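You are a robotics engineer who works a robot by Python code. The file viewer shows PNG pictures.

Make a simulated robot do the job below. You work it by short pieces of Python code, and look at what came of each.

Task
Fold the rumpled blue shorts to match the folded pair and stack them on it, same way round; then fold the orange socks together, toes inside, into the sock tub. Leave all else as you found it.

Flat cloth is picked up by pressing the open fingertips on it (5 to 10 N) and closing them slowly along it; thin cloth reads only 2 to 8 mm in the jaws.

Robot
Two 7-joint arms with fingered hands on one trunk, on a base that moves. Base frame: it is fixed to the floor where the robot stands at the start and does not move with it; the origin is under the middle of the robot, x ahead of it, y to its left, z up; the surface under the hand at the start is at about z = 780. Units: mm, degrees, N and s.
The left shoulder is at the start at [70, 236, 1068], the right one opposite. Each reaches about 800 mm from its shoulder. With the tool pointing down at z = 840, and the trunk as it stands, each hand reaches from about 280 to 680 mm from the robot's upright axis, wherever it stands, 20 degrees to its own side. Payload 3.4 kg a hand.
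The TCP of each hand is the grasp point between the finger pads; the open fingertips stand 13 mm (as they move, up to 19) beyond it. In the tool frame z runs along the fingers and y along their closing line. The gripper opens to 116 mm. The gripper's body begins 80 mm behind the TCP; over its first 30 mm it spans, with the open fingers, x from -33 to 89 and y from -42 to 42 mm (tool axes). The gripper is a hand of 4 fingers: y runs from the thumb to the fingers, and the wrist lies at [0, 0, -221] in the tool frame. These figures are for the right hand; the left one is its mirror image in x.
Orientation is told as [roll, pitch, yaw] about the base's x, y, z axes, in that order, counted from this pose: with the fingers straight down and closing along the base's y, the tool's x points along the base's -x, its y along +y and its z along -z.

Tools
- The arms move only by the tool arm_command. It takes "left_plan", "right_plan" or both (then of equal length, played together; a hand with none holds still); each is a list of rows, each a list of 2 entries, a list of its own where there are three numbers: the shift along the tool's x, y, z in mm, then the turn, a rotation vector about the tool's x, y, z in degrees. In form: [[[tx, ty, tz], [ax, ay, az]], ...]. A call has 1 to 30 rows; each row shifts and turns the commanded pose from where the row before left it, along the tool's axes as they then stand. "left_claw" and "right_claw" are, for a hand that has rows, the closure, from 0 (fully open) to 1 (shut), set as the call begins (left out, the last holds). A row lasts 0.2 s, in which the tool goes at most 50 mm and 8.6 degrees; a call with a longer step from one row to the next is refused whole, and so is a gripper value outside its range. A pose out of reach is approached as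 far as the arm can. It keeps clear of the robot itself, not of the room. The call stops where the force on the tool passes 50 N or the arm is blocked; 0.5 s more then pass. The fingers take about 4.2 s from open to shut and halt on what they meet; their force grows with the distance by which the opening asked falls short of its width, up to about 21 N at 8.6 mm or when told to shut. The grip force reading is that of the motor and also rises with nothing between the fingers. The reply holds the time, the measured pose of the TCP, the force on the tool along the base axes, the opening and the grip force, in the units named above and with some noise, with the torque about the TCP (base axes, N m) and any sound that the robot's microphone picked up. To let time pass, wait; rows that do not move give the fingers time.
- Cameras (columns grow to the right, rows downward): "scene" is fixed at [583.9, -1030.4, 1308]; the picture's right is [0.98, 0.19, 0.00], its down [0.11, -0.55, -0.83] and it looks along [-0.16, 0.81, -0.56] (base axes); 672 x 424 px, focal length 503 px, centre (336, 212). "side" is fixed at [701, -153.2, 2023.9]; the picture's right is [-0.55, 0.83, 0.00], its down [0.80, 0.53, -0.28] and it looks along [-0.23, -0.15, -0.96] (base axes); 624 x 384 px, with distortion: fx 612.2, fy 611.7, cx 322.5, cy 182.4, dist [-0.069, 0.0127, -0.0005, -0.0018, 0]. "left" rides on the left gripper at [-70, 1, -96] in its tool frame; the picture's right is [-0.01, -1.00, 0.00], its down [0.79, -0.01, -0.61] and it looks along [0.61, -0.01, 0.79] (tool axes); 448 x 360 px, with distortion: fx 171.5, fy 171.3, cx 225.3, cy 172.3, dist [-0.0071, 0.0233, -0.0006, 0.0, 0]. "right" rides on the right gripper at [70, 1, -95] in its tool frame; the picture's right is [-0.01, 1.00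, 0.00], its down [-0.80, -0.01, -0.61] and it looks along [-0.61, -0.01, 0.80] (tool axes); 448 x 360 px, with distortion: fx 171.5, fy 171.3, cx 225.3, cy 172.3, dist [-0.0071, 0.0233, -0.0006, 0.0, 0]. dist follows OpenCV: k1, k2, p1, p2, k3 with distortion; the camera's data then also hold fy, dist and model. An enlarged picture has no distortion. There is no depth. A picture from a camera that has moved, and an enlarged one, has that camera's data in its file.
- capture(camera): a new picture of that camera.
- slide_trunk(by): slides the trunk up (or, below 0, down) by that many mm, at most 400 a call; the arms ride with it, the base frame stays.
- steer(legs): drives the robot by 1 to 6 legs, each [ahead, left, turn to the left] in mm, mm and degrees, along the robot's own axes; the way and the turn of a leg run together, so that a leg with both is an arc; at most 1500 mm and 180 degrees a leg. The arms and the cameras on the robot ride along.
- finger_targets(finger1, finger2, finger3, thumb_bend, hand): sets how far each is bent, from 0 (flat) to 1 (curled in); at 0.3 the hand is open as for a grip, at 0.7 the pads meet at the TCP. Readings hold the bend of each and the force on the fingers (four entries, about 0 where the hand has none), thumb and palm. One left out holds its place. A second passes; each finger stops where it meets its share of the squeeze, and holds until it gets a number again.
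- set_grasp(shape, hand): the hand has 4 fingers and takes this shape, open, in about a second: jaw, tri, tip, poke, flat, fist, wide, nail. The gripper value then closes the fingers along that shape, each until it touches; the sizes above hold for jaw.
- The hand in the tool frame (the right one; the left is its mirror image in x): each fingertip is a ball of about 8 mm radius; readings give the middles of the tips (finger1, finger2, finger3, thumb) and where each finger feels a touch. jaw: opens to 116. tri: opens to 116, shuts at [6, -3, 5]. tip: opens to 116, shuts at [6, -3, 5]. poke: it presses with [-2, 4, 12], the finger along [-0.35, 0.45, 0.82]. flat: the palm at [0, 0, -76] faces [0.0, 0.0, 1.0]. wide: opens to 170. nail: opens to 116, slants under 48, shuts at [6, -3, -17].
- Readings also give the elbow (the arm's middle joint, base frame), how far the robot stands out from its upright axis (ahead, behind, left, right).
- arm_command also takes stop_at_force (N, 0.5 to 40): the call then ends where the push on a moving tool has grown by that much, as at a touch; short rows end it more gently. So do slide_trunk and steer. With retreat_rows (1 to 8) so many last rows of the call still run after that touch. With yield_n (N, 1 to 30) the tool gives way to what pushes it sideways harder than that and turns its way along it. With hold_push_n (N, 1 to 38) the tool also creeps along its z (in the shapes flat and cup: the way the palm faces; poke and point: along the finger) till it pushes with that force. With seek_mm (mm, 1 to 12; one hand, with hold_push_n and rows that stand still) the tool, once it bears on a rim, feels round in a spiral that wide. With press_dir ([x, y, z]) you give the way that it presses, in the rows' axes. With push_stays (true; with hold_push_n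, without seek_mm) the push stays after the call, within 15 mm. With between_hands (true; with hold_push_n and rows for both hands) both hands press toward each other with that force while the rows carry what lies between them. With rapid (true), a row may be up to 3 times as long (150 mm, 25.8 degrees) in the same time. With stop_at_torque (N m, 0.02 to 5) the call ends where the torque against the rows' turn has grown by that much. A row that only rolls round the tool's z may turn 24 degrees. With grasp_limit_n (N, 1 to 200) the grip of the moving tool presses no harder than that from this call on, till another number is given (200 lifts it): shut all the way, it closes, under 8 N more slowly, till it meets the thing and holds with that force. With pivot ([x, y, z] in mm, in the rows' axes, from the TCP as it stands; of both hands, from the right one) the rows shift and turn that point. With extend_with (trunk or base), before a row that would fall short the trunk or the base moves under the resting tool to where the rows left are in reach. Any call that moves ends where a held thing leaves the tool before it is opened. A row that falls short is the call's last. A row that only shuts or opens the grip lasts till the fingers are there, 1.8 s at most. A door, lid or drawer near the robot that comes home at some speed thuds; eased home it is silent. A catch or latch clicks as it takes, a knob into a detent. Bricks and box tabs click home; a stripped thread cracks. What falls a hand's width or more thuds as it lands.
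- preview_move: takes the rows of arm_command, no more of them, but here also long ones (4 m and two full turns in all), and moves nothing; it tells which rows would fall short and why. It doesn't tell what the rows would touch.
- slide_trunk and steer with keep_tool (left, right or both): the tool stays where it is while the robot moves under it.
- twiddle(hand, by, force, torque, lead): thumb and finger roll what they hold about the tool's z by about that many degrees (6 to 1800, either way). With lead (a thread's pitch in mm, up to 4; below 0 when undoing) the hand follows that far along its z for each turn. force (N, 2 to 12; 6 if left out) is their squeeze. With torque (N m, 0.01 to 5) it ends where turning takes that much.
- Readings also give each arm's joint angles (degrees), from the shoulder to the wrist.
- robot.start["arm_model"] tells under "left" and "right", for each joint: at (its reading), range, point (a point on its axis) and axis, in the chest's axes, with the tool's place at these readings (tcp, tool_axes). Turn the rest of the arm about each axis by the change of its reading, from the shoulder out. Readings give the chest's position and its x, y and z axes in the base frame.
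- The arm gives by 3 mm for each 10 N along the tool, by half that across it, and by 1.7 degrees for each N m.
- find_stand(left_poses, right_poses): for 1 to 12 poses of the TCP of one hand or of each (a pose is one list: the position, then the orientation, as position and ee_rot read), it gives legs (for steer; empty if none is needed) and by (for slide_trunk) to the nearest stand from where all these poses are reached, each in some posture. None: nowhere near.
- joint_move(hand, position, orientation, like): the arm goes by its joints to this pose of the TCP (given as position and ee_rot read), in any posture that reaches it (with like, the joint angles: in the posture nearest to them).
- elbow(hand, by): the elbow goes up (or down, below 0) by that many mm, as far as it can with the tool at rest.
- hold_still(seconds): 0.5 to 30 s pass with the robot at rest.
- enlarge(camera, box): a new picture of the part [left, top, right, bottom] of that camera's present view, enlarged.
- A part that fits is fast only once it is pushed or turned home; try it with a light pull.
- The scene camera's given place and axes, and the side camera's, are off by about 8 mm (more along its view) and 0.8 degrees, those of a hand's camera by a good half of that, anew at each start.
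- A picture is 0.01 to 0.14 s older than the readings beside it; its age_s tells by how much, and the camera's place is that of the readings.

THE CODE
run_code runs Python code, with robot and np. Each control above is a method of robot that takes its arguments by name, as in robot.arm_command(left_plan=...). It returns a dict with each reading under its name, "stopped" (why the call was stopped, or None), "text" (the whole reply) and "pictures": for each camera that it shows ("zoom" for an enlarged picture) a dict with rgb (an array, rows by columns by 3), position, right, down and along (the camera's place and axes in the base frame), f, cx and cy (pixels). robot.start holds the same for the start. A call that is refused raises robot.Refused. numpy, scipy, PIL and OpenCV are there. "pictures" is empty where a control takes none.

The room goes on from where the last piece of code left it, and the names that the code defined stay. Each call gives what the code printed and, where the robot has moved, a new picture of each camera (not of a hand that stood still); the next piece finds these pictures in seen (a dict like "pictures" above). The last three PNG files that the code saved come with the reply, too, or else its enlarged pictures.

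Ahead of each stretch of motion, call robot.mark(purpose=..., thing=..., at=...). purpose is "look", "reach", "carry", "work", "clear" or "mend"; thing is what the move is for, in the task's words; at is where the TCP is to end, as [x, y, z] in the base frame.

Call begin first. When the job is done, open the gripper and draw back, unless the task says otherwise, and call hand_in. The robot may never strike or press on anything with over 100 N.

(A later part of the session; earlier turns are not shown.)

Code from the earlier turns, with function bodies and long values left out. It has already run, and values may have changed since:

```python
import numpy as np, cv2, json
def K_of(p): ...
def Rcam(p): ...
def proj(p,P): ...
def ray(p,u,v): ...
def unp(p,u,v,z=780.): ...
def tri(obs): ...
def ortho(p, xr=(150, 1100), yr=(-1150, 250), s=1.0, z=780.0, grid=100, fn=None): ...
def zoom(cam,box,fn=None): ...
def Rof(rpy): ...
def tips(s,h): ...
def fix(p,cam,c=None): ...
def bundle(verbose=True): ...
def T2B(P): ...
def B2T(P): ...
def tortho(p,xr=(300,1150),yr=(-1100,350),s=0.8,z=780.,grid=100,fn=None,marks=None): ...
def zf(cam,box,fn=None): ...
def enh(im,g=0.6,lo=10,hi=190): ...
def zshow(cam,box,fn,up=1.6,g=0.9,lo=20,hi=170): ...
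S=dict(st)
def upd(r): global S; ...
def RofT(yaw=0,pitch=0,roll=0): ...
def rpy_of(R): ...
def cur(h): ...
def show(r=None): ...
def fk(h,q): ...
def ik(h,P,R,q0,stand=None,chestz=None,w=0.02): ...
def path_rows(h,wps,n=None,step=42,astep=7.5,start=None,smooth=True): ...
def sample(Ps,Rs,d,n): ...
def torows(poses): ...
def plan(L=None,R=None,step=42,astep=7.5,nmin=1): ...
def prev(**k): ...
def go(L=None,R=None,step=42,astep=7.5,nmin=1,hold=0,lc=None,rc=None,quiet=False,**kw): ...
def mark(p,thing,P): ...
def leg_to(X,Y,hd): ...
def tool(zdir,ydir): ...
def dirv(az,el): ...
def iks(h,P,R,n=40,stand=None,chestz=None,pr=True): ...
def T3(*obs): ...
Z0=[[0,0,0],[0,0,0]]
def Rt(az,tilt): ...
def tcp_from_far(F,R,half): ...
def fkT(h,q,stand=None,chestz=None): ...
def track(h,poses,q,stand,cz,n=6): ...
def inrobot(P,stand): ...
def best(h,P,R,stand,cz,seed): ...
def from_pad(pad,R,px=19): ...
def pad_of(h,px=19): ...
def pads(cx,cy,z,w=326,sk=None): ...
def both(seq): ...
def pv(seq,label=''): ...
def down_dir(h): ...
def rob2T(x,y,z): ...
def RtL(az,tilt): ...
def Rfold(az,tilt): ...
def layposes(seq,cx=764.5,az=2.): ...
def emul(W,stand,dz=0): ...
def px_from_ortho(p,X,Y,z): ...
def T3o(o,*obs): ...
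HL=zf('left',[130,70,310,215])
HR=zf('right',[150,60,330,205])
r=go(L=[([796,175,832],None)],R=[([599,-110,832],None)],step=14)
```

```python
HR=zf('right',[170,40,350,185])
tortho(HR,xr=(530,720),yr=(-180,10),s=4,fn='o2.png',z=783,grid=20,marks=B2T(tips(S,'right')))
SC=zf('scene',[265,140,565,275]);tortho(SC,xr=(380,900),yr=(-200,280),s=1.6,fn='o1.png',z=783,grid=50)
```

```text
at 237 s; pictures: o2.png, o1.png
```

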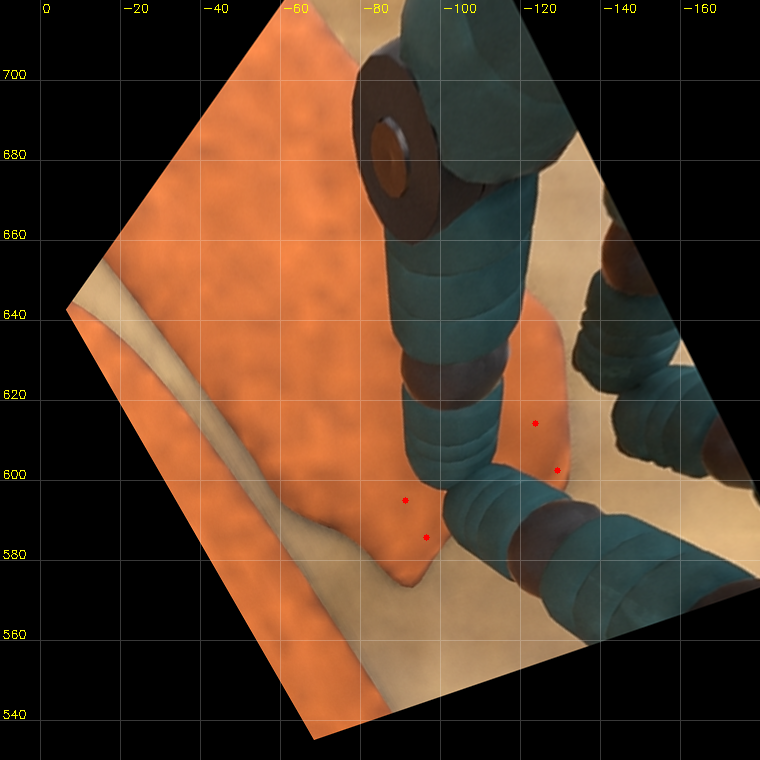

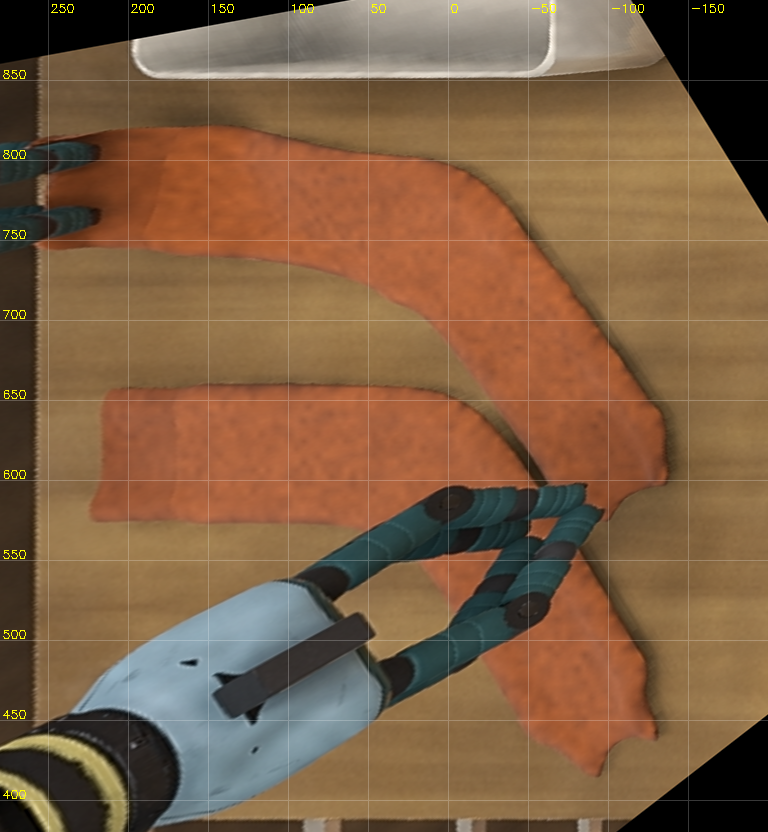

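```python
GR=np.array([613.7,-92.8,801.])
mark('mend','pinch the toe of the far sock again',GR-[0,0,5])
r=go(L=[([793,168,830],None)],R=[(GR+[-4,-4,14],Rt(36,0)),(GR,Rt(36,0))],step=9,rc=0.73,hold=1,quiet=True)
r=upd(robot.arm_command(right_plan=[Z0]*5,hold_push_n=7));show(r)
r=upd(robot.arm_command(right_plan=[Z0]*6,hold_push_n=7,right_claw=1.0));show(r)
R8=zshow('right',[150,70,330,230],'z1.png',up=1.6,lo=20,hi=255,g=0.9)
```

```text
t 239.3 robot T [ 260. -150.] 5.3 chest z 1164.7
left T [792.4 168.4 831.4] rpyT [4.200e+00 1.000e-01 1.765e+02] F [-0.5 -0.4 -0.2] w 0.0 gf 20.6 ff [0.1, 0.0, 0.1, 0.1, 0.1, 0.1] q [82.7, 42.1, -98.9, 70.7, -86.7, 73.5, 109.1] el [ 510.  275. 1132.]
right T [614.5 -92.  795.4] rpyT [  0.3  -0.2 -53.8] F [ 0.1 -1.3  8.3] w 30.4 gf 0.0 ff [0.1, 0.0, 0.0, 0.2, 0.0, 0.0] q [92.7, 7.1, -118.9, 101.0, 86.5, -61.5, 63.3] el [ 625. -360. 1164.]
t 242.6 robot T [ 260. -150.] 5.3 chest z 1164.5
left T [792.6 168.7 831.1] rpyT [4.200e+00 1.000e-01 1.765e+02] F [-0.7 -0.2 -0.2] w 0.0 gf 21.3 ff [0.0, 0.1, 0.1, 0.1, 0.0, 0.0] q [82.7, 42.1, -98.9, 70.6, -86.7, 73.5, 109.2] el [ 510.  275. 1132.]
right T [614.4 -92.  795.1] rpyT [  0.3   0.  -53.7] F [0.4 0.8 6.8] w 0.0 gf 20.9 ff [0.0, 0.0, 0.0, 0.0, 0.0, 0.0] q [92.6, 7.4, -118.8, 101.2, 86.4, -61.4, 63.2] el [ 625. -361. 1163.]
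at 243 s; pictures: scene, right, left, side, z1.png
```

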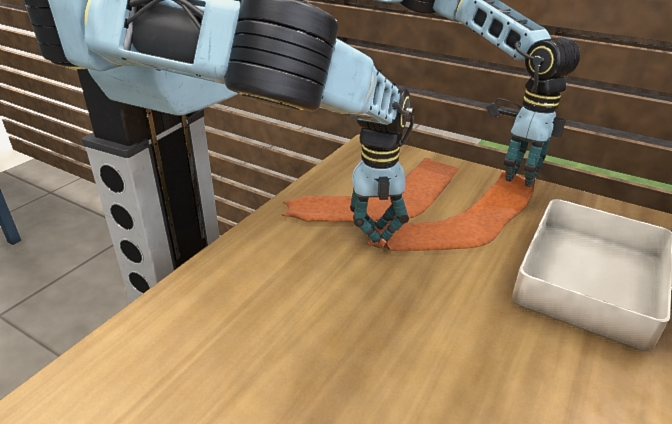

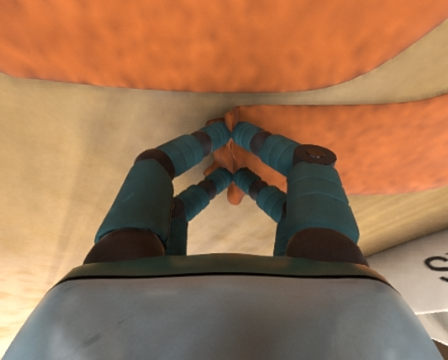

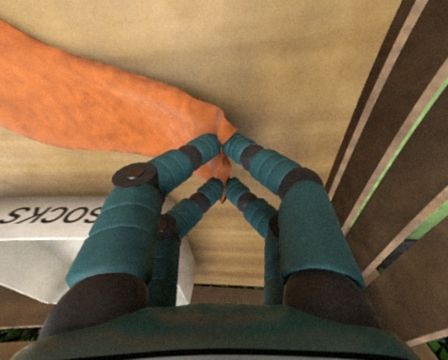

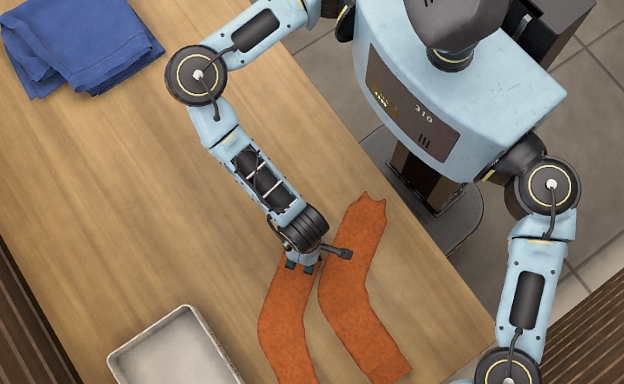

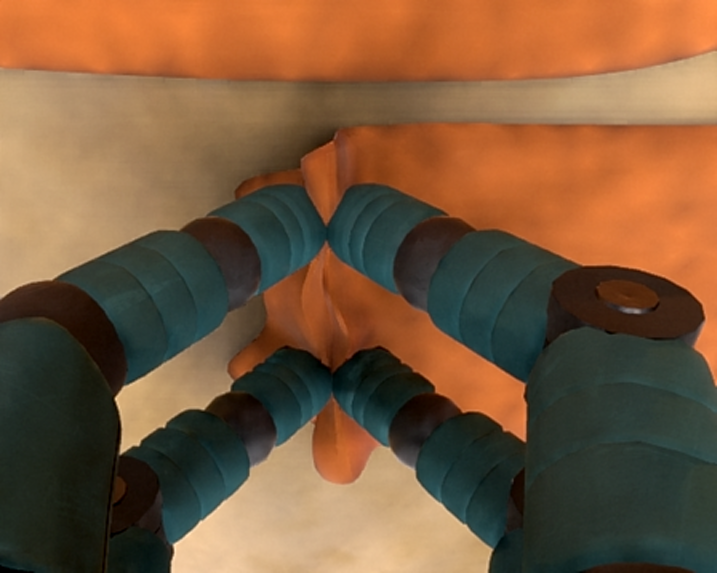

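```python
FLc=np.array([616,203,0.]);FRc=np.array([461,-87,0.]);nn=dirv(-28.1,0)
ride=np.array([-62,-37,0.])
HLp=FLc+118*nn+[0,0,940];HRp=FRc+118*nn+[0,0,940]
k=dict(L=[(HLp-ride,Rt(-90,2))],R=[(HRp-ride,Rt(34,0))],step=24)
r=prev(**k)
if 'short' not in r['text']:
    mark('carry','far sock onto the near sock',HRp)
    r=go(**k,quiet=True)
    r=upd(robot.steer(legs=[leg_to(260+ride[0],-150+ride[1],5.3)]));show(r)
    r=upd(robot.hold_still(seconds=1))
    C6=zshow('scene',[265,50,565,275],'z1.png',up=1.6,lo=15,hi=230)
    R8=zshow('right',[200,20,448,230],'z2.png',up=1.8,lo=20,hi=255,g=0.9)
    L10=zshow('left',[0,20,260,230],'z3.png',up=1.8,lo=10,hi=220,g=0.8)
```

```text
7 rows: every row is in reach
left fingertips at the last pose, as now bent (base frame): [[776.0, -109.0, 935.0], [812.0, -120.0, 935.0], [816.0, -108.0, 933.0], [781.0, -94.0, 935.0]]
right fingertips at the last pose, as now bent (base frame): [[554.0, -302.0, 933.0], [564.0, -339.0, 933.0], [549.0, -342.0, 933.0], [539.0, -306.0, 933.0]]
t 246.8 robot T [ 195. -182.] 5.2 chest z 1164.8
left T [720.1 146.3 939.6] rpyT [  1.9  -0.2 179.8] F [-1.  -1.1  0.1] w 0.0 gf 21.5 ff [0.0, 0.0, 0.0, 0.0, 0.0, 0.2] q [93.6, 47.8, -95.6, 79.0, -85.4, 86.7, 115.5] el [ 431.  258. 1175.]
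right T [ 564.7 -142.5  937.1] rpyT [ -0.2   0.1 -56.2] F [0.1 0.5 0.1] w 0.0 gf 20.9 ff [0.1, 0.1, 0.0, 0.1, 0.0, 0.0] q [106.1, 16.4, -105.6, 108.6, 101.7, -75.0, 60.1] el [ 553. -440. 1233.]
at 248 s; pictures: scene, right, left, side, z1.png, z2.png, z3.png
```

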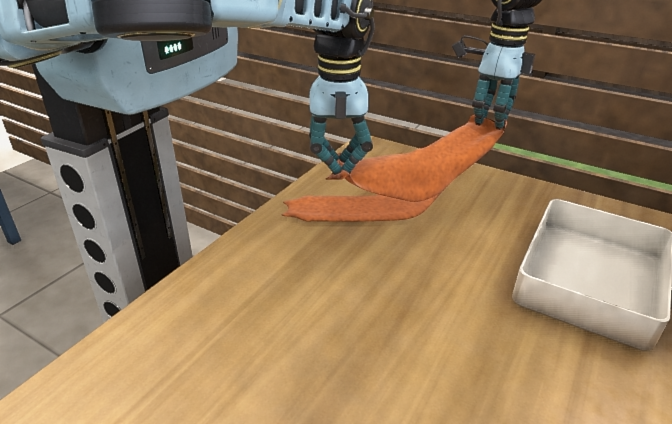

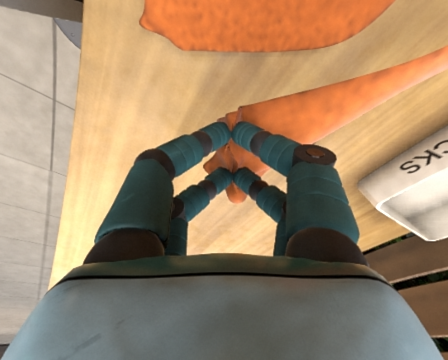

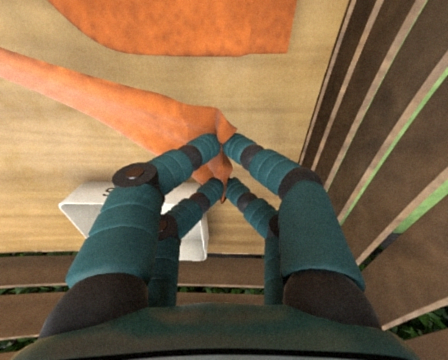

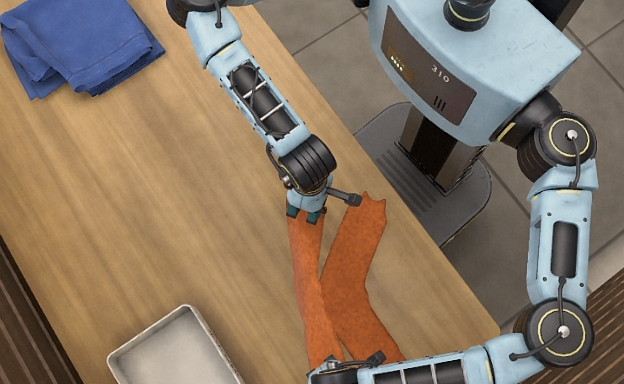

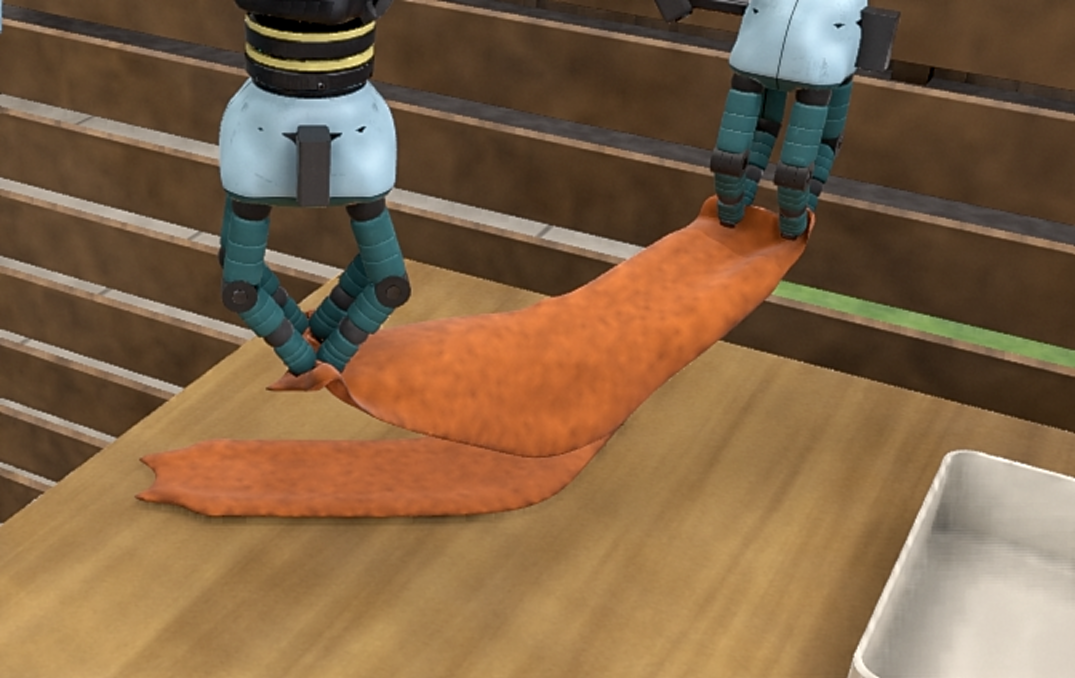

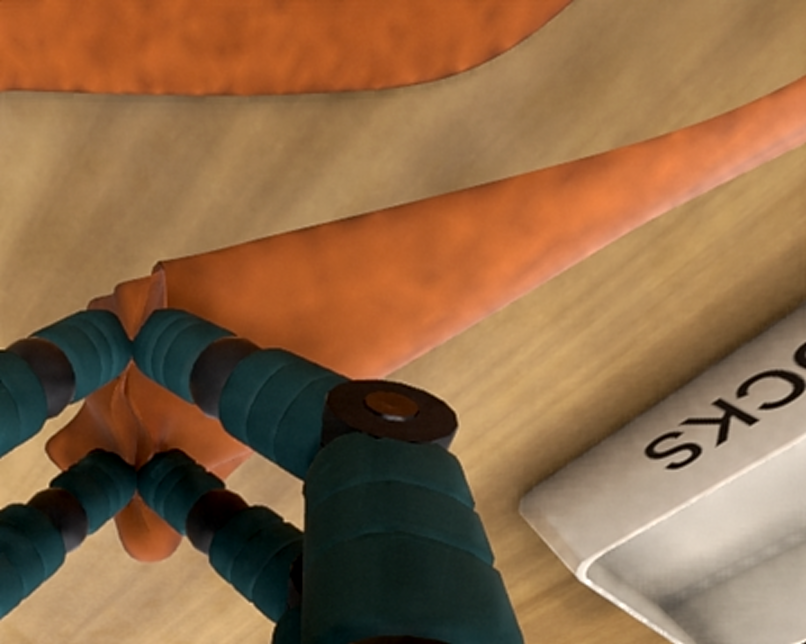

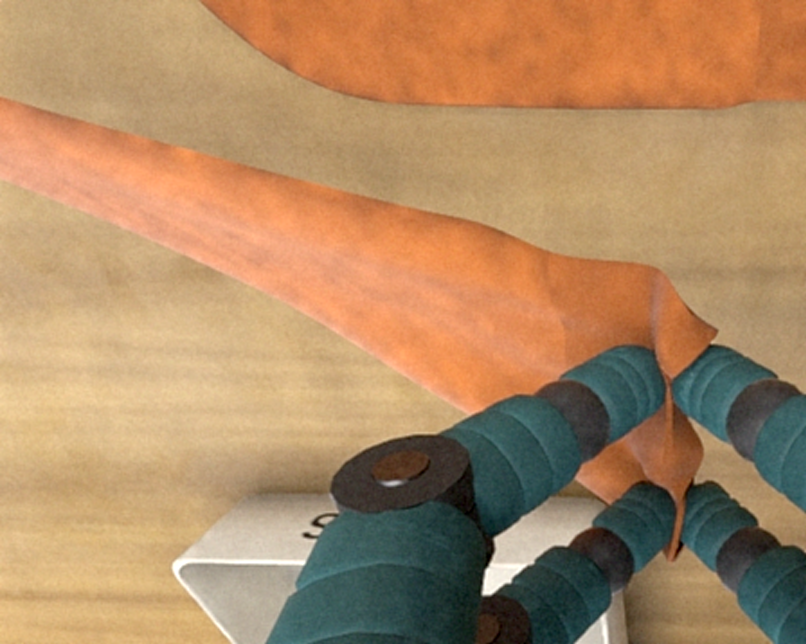

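```python
mid=(B2T(cur('left')[0])+B2T(cur('right')[0]))/2
o=B2T(C6['position']);D=B2T(ray(C6,560/1.6,455/1.6))
for off in(0,15,30):
    t=((mid+off*nn-o)@nn)/(D@nn);print(off,(o+t*D).round())
S10=zshow('side',[265,195,425,384],'z1.png',up=1.6,lo=10,hi=220,g=0.9)
for z in(820,835,850): print(z,[round((B2T(unp(fix(seen['side'],'side'),u,v,z))-mid)@nn) for u,v in[(296,280),(299,300),(303,320)]])
```

```text
0 [652.  20. 804.]
15 [659.   1. 816.]
30 [665. -19. 829.]
820 [47, 45, 42]
835 [46, 45, 42]
850 [46, 44, 41]
at 248 s; pictures: z1.png
```

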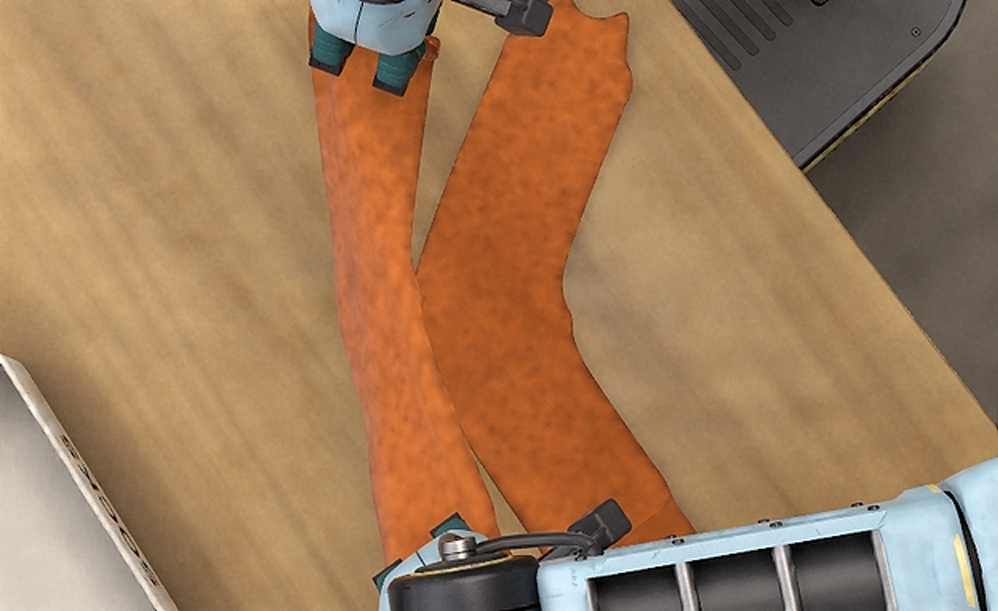

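```python
ch=dirv(61.9,0)
seq=[(100,915,5),(82,892,7),(45,858,7),(16,824,7),(1,806,6)]
k=dict(L=[(FLc+o*nn-s*ch+[0,0,z],Rt(-90,2)) for o,z,s in seq],R=[(FRc+o*nn+s*ch+[0,0,z],Rt(34,0)) for o,z,s in seq],step=22)
r=prev(**k)
if 'short' not in r['text']:
    mark('carry','far sock onto the near sock',k['R'][-1][0])
    r=go(**k)
    SS=zf('side',[270,175,440,384]);tortho(SS,xr=(380,720),yr=(-170,260),s=2.2,fn='o1.png',z=785,grid=50)
    SC=zf('scene',[265,130,495,245]);tortho(SC,xr=(380,720),yr=(-170,260),s=2.2,fn='o2.png',z=785,grid=50)
```

```text
9 rows: every row is in reach
left fingertips at the last pose, as now bent (base frame): [[624.0, -36.0, 801.0], [660.0, -47.0, 801.0], [664.0, -35.0, 800.0], [629.0, -21.0, 801.0]]
right fingertips at the last pose, as now bent (base frame): [[411.0, -222.0, 802.0], [421.0, -259.0, 802.0], [406.0, -262.0, 802.0], [396.0, -227.0, 802.0]]
t 250.2 robot T [ 195. -182.] 5.2 chest z 1163.9
left T [613.8 197.  805.8] rpyT [ 1.900e+00 -1.000e-01  1.798e+02] F [ 0.3 -0.7  0.5] w 0.0 gf 20.7 ff [0.0, 0.1, 0.1, 0.0, 0.1, 0.0] q [80.5, 67.8, -102.2, 99.3, -95.7, 69.1, 117.1] el [ 348.  309. 1137.]
right T [464.8 -82.3 806.2] rpyT [  0.   -0.2 -55.8] F [0.3 0.3 0.7] w 0.0 gf 20.8 ff [0.1, 0.0, 0.0, 0.0, 0.0, 0.1] q [93.2, -4.9, -116.5, 105.2, 85.7, -63.5, 81.6] el [ 554. -340. 1167.]
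at 250 s; pictures: scene, right, left, side, o1.png, o2.png
```

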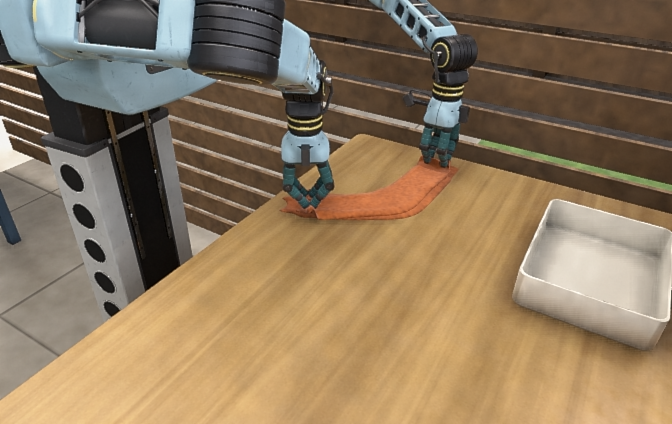

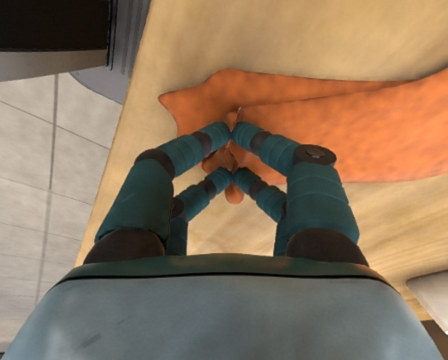

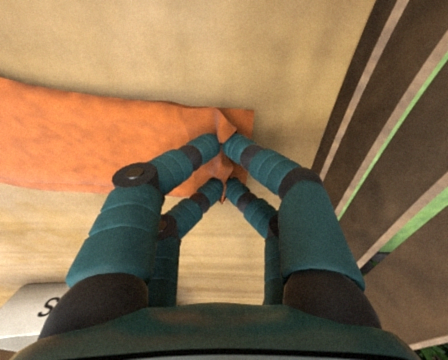

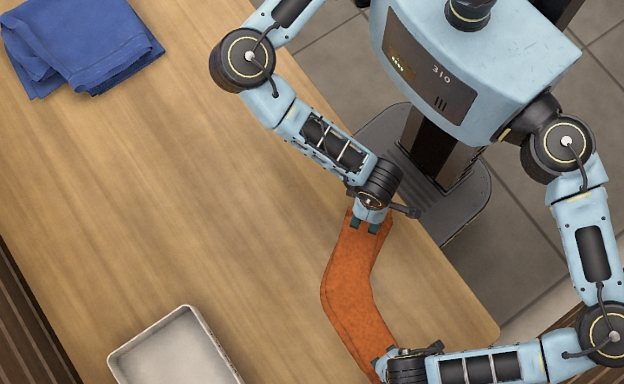

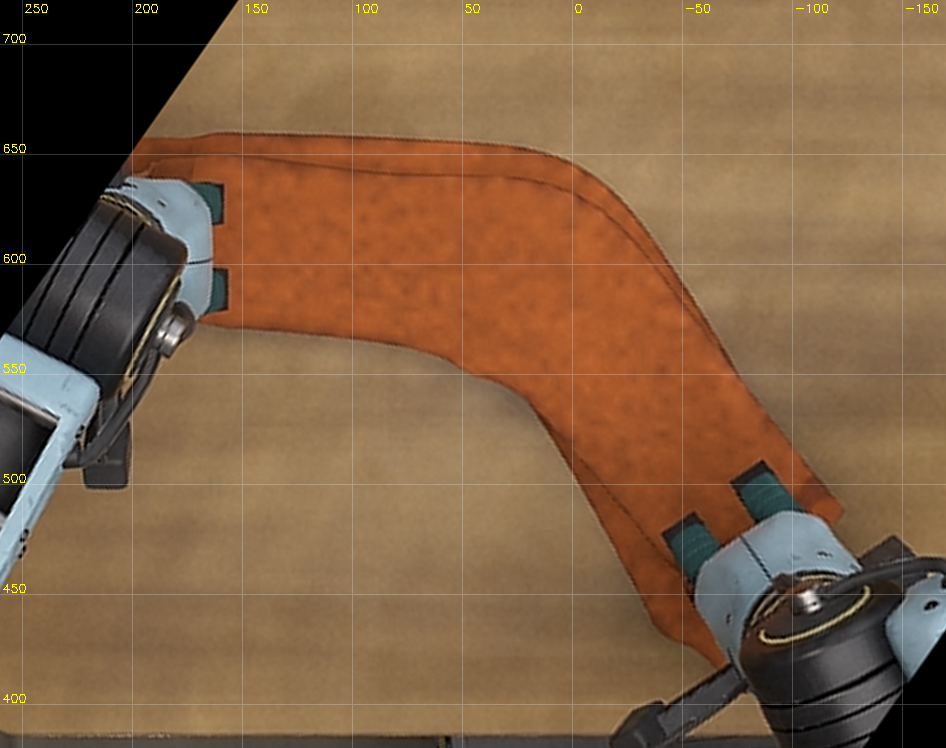

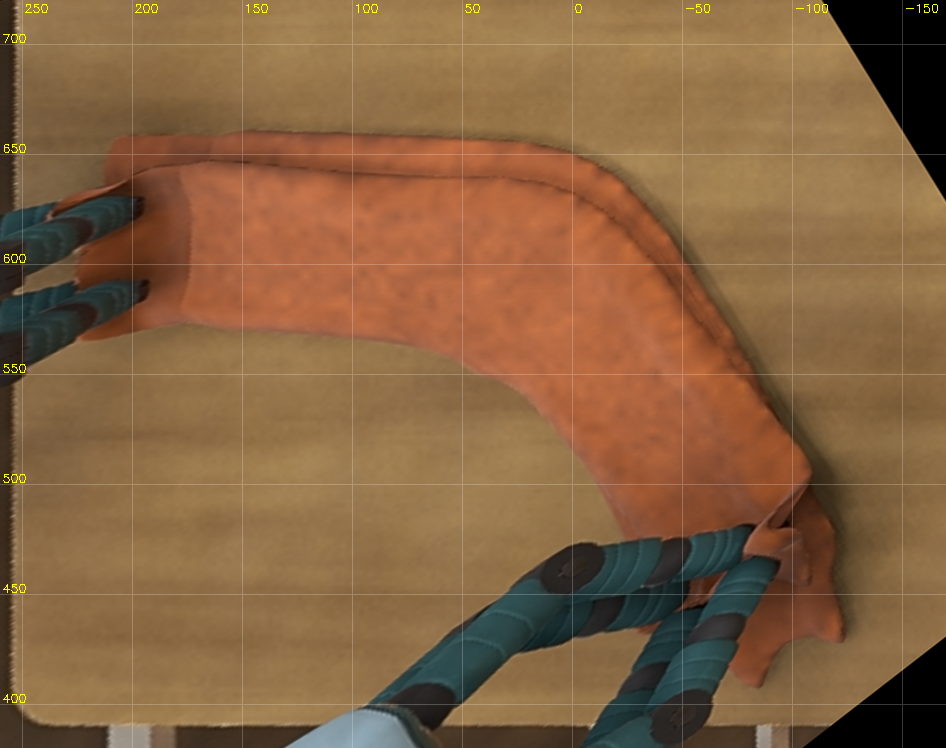

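```python
r=go(L=[([616,200,805],None)],R=[([456,-83,805],Rt(32,0))],step=6,quiet=True)
mark('clear','upper sock, to grip both socks together',[452,-83,820])
r=go(L=[([616,203,808],None),([614,192,822],Rt(-91,0))],R=[([453,-85,808],None),([453,-83,822],None)],nmin=6,lc=0.74,rc=0.72,hold=1)
HL=zf('left',[110,60,310,220]);HR=zf('right',[130,50,330,210])
tortho(HL,xr=(540,700),yr=(110,270),s=4,fn='o1.png',z=786,grid=20,marks=B2T(tips(S,'left')))
tortho(HR,xr=(380,540),yr=(-160,0),s=4,fn='o2.png',z=786,grid=20,marks=B2T(tips(S,'right')))
C6=zshow('scene',[265,130,495,245],'z1.png',up=1.6,lo=15,hi=230)
```

```text
t 252.8 robot T [ 195. -182.] 5.2 chest z 1163.8
left T [614.5 191.8 822. ] rpyT [  0.3   0.3 179.5] F [ 0.1  0.1 -0.4] w 31.1 gf 0.2 ff [0.1, 0.0, 0.0, 0.0, 0.1, 0.1] q [82.0, 68.2, -101.4, 102.2, -97.2, 71.8, 119.5] el [ 347.  311. 1141.]
right T [452.7 -83.1 822.1] rpyT [ -0.1   0.2 -58.2] F [ 0.3 -0.1  0. ] w 34.0 gf 0.0 ff [0.1, 0.0, 0.0, 0.0, 0.0, 0.0] q [94.4, -4.4, -114.3, 108.2, 86.3, -65.0, 86.0] el [ 553. -342. 1173.]
at 253 s; pictures: scene, right, left, side, o1.png, o2.png, z1.png
```

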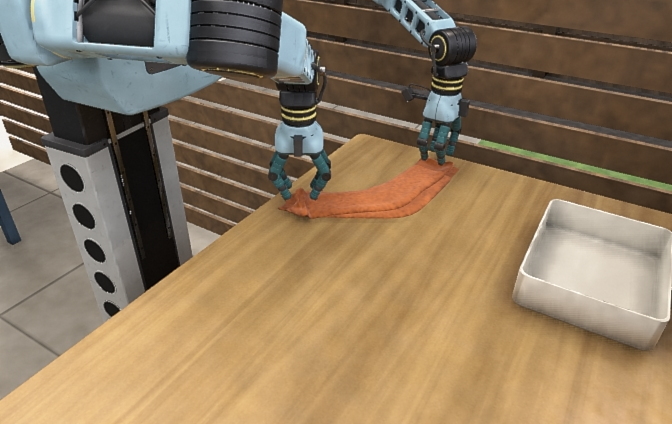

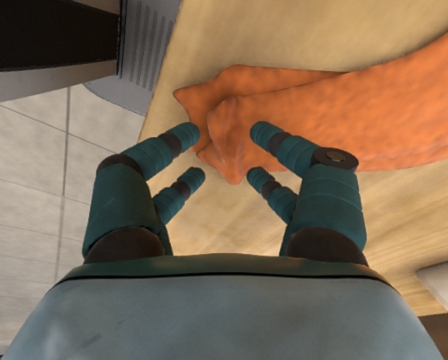

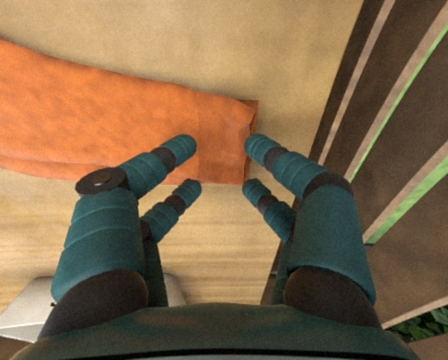

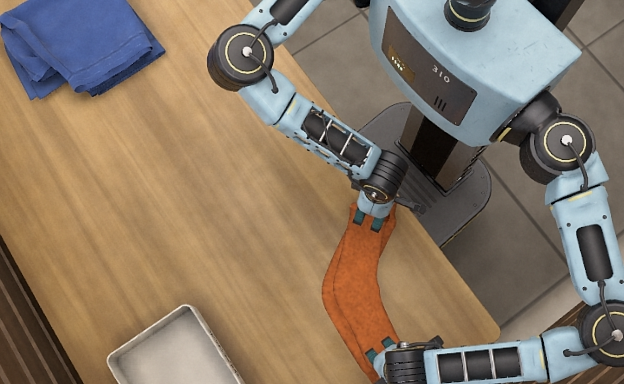

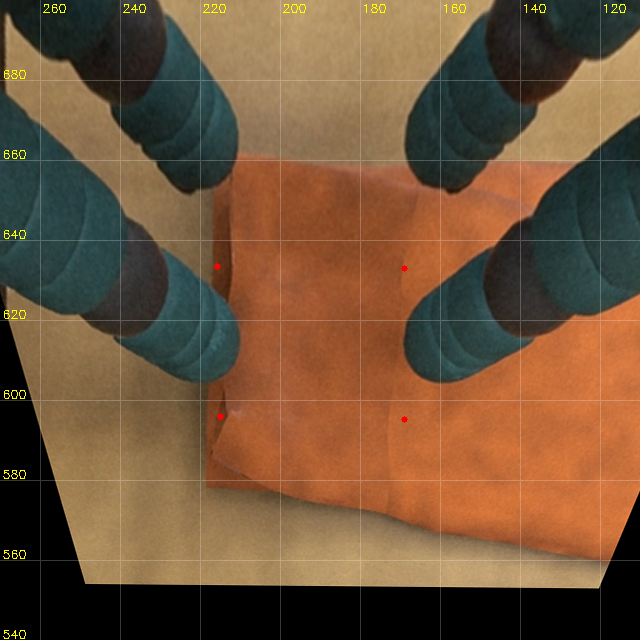

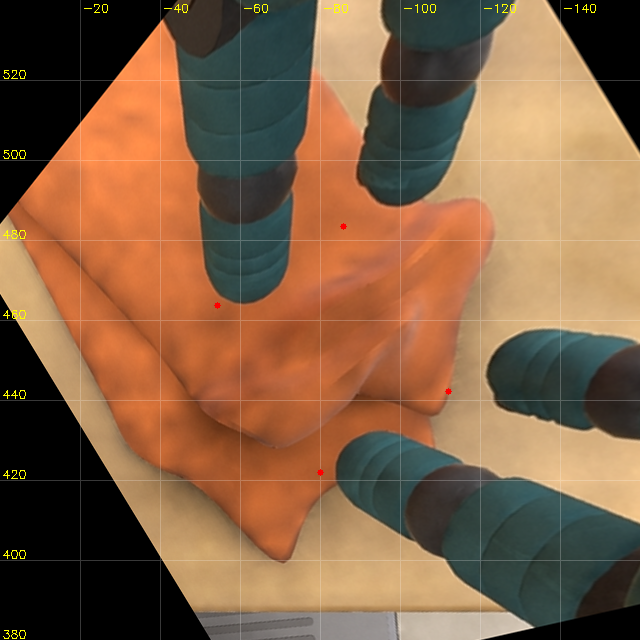

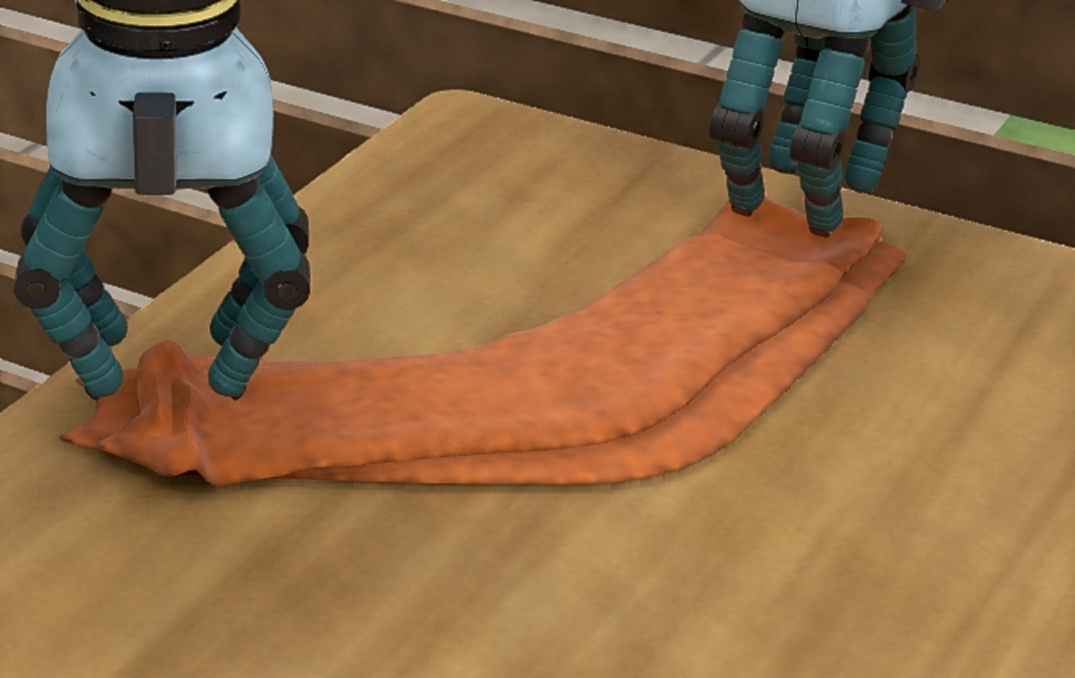

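```python
SS=zf('side',[270,175,440,384]);tortho(SS,xr=(380,720),yr=(-170,260),s=2.2,fn='o1.png',z=785,grid=50)
SC=zf('scene',[265,130,495,245]);tortho(SC,xr=(380,720),yr=(-170,260),s=2.2,fn='o2.png',z=785,grid=50)
R8=zshow('right',[160,50,300,200],'z1.png',up=2.0,lo=40,hi=255,g=1.3)
```

```text
at 253 s; pictures: o1.png, o2.png, z1.png
```

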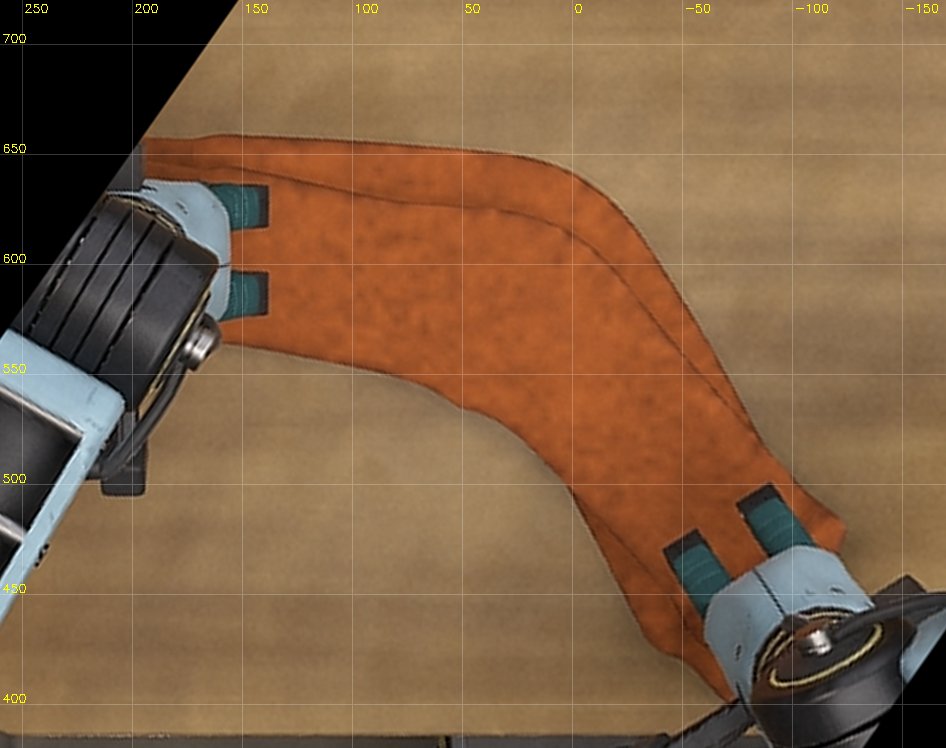

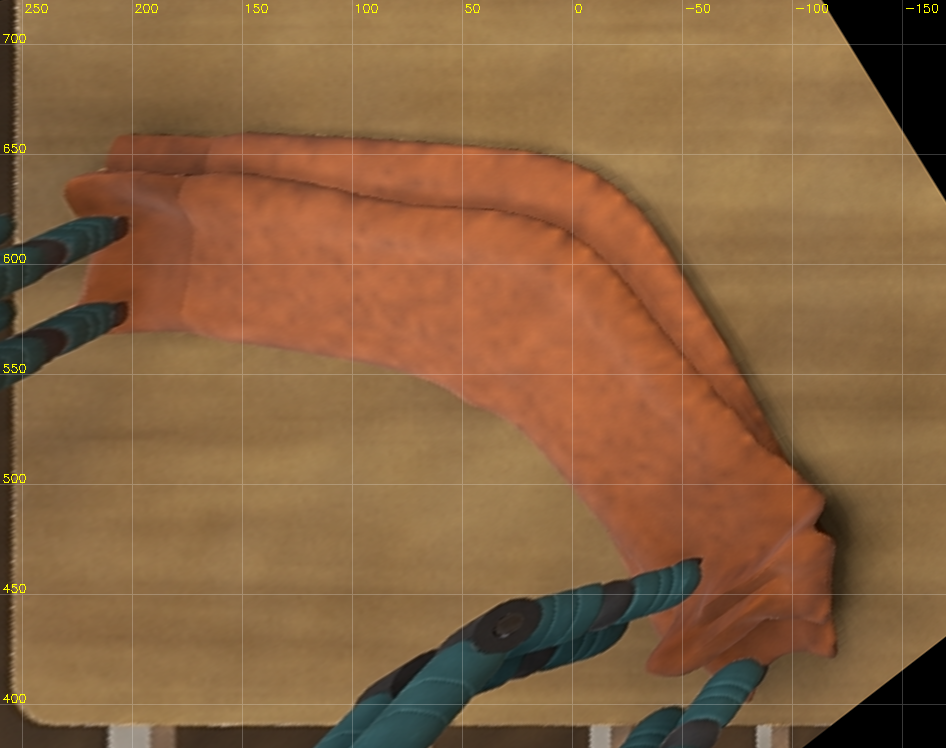

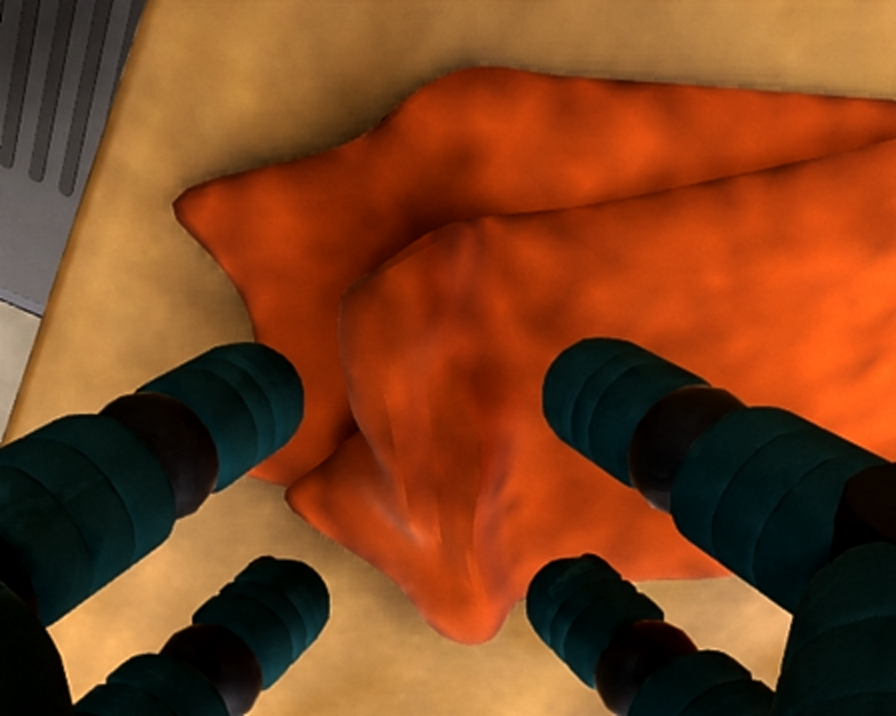

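```python
mark('work','pinch both socks at cuffs and toes',[448,-78,797])
r=go(L=[([614,184,816],Rt(-92,0)),([614,184,804],None)],R=[([447,-79,816],Rt(30,0)),([447,-79,804],None)],step=9,quiet=True)
r=upd(robot.arm_command(left_plan=[Z0]*5,right_plan=[Z0]*5,hold_push_n=8));show(r)
r=upd(robot.arm_command(left_plan=[Z0]*6,right_plan=[Z0]*6,hold_push_n=8,left_claw=1.0,right_claw=1.0));show(r)
R8=zshow('right',[150,60,330,230],'z1.png',up=1.6,lo=30,hi=255,g=1.1)
L10=zshow('left',[130,60,310,230],'z2.png',up=1.6,lo=10,hi=220,g=0.9)
```

```text
t 255.8 robot T [ 195. -182.] 5.2 chest z 1164.0
left T [613.7 184.1 797.4] rpyT [ -0.2   0.  177.7] F [-0.2  0.2  7.7] w 30.1 gf 0.1 ff [0.0, 0.1, 0.0, 0.0, 0.1, 0.0] q [79.2, 65.6, -102.3, 100.3, -99.1, 69.2, 119.3] el [ 357.  305. 1132.]
right T [447.3 -78.6 796.4] rpyT [  0.6   0.1 -59.8] F [ 0.7 -0.1  7.8] w 33.7 gf 0.1 ff [0.1, 0.1, 0.1, 0.1, 0.0, 0.0] q [91.3, -6.9, -117.2, 105.6, 82.7, -63.3, 89.3] el [ 550. -331. 1157.]
t 259.0 robot T [ 195. -182.] 5.2 chest z 1163.9
left T [613.6 183.3 798.3] rpyT [-1.000e-01  0.000e+00  1.777e+02] F [-0.6 -0.7  7.5] w 0.0 gf 21.2 ff [0.1, 0.0, 0.0, 0.0, 0.0, 0.1] q [79.3, 65.7, -102.2, 100.5, -99.1, 69.3, 119.4] el [ 356.  305. 1132.]
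right T [447.6 -78.1 797.1] rpyT [  0.5   0.2 -59.9] F [2.  2.5 7.5] w 0.0 gf 20.4 ff [0.0, 0.0, 0.1, 0.0, 0.0, 0.0] q [91.3, -6.8, -117.0, 105.7, 82.8, -63.3, 89.1] el [ 550. -332. 1157.]
at 259 s; pictures: scene, right, left, side, z1.png, z2.png
```

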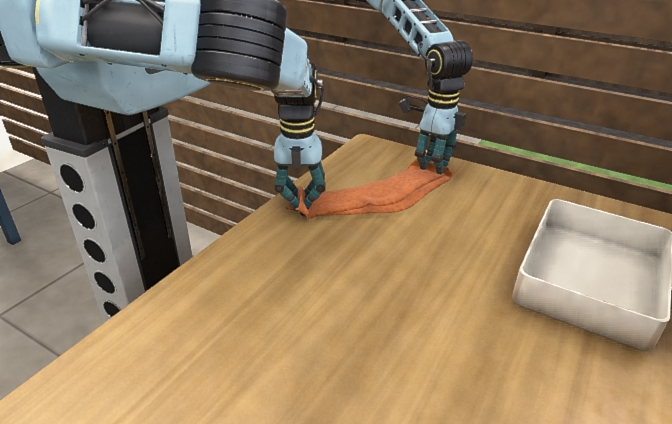

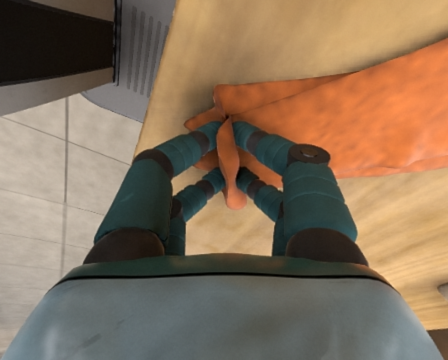

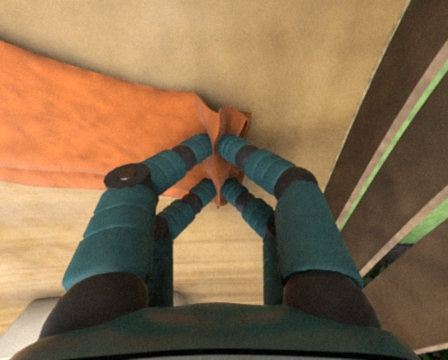

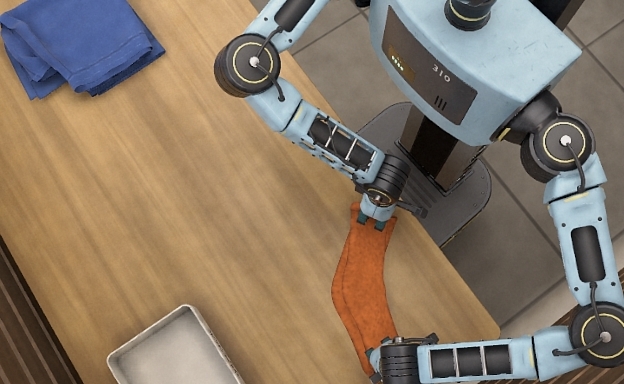

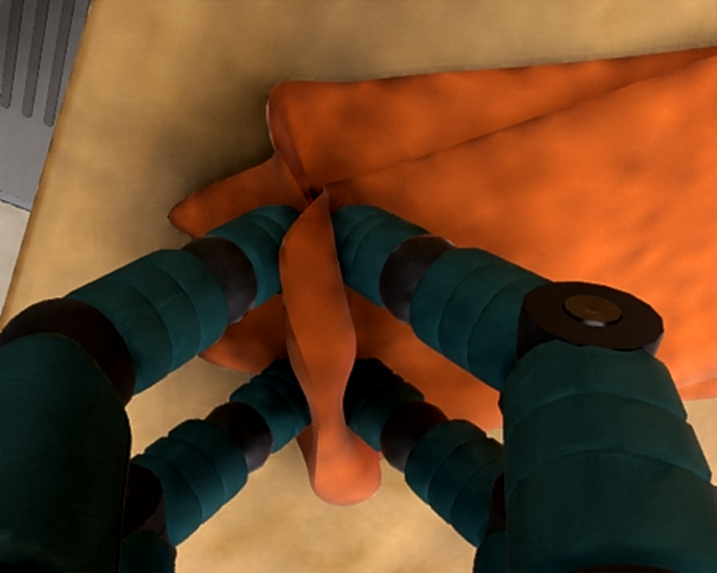

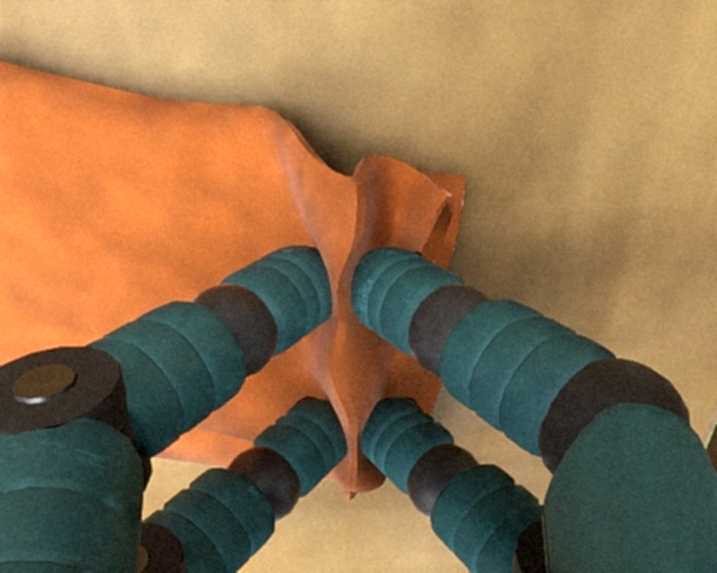

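```python
p=zf('side',[270,175,440,384],'a0.png')
tortho(p,xr=(380,720),yr=(-170,260),s=2.2,z=785,grid=50,fn='o1.png')
q=zf('scene',[265,130,495,245],'a1.png')
print(cur('left'),cur('right'))
```

```text
(array([638.5, -48.8, 798.3]), array([[ 9.18446381e-01, -3.95544900e-01,  6.90356786e-04],
       [-3.95545503e-01, -9.18444982e-01,  1.60299052e-03],
       [ 0.00000000e+00, -1.74532837e-03, -9.99998477e-01]])) (array([ 389.9, -233.3,  797.1]), array([[-0.1581571 ,  0.98738103,  0.00806465],
       [ 0.98740779,  0.15812197,  0.00482676],
       [ 0.00349065,  0.00872648, -0.99995583]]))
at 259 s; pictures: a0.png, o1.png, a1.png
```

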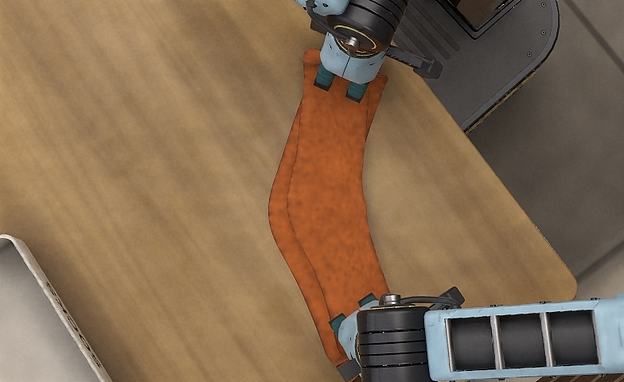

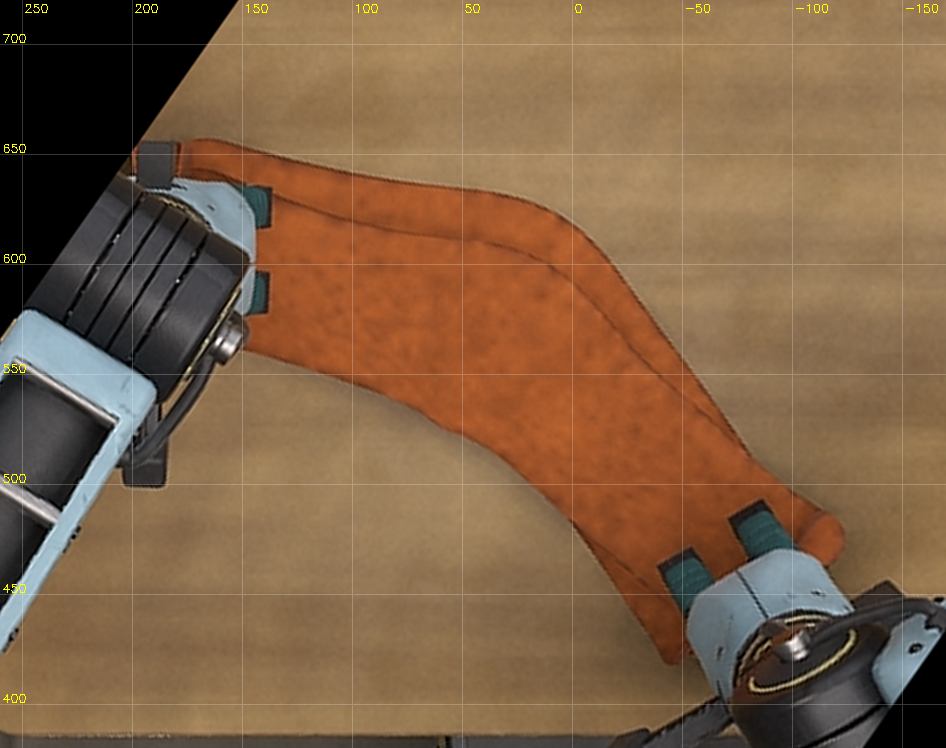

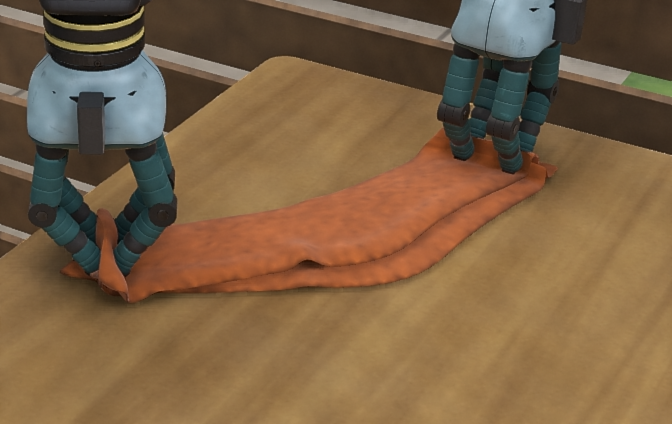

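```python
q=zf('scene',[275,180,335,240],'a1.png')
q2=zf('scene',[400,150,470,205],'a2.png')
from PIL import Image
c1=robot.capture(camera='right');c2=robot.capture(camera='left')
def gp(c,k):
    return c['pictures'][k]['rgb']
im=np.concatenate([gp(c1,'right'),gp(c2,'left')],1)
Image.fromarray(im).resize((1792,720),Image.LANCZOS).save('a3.png')
print(c1['text'][:1500])
```

```text
taken
at 259 s; pictures: a1.png, a2.png, a3.png
```

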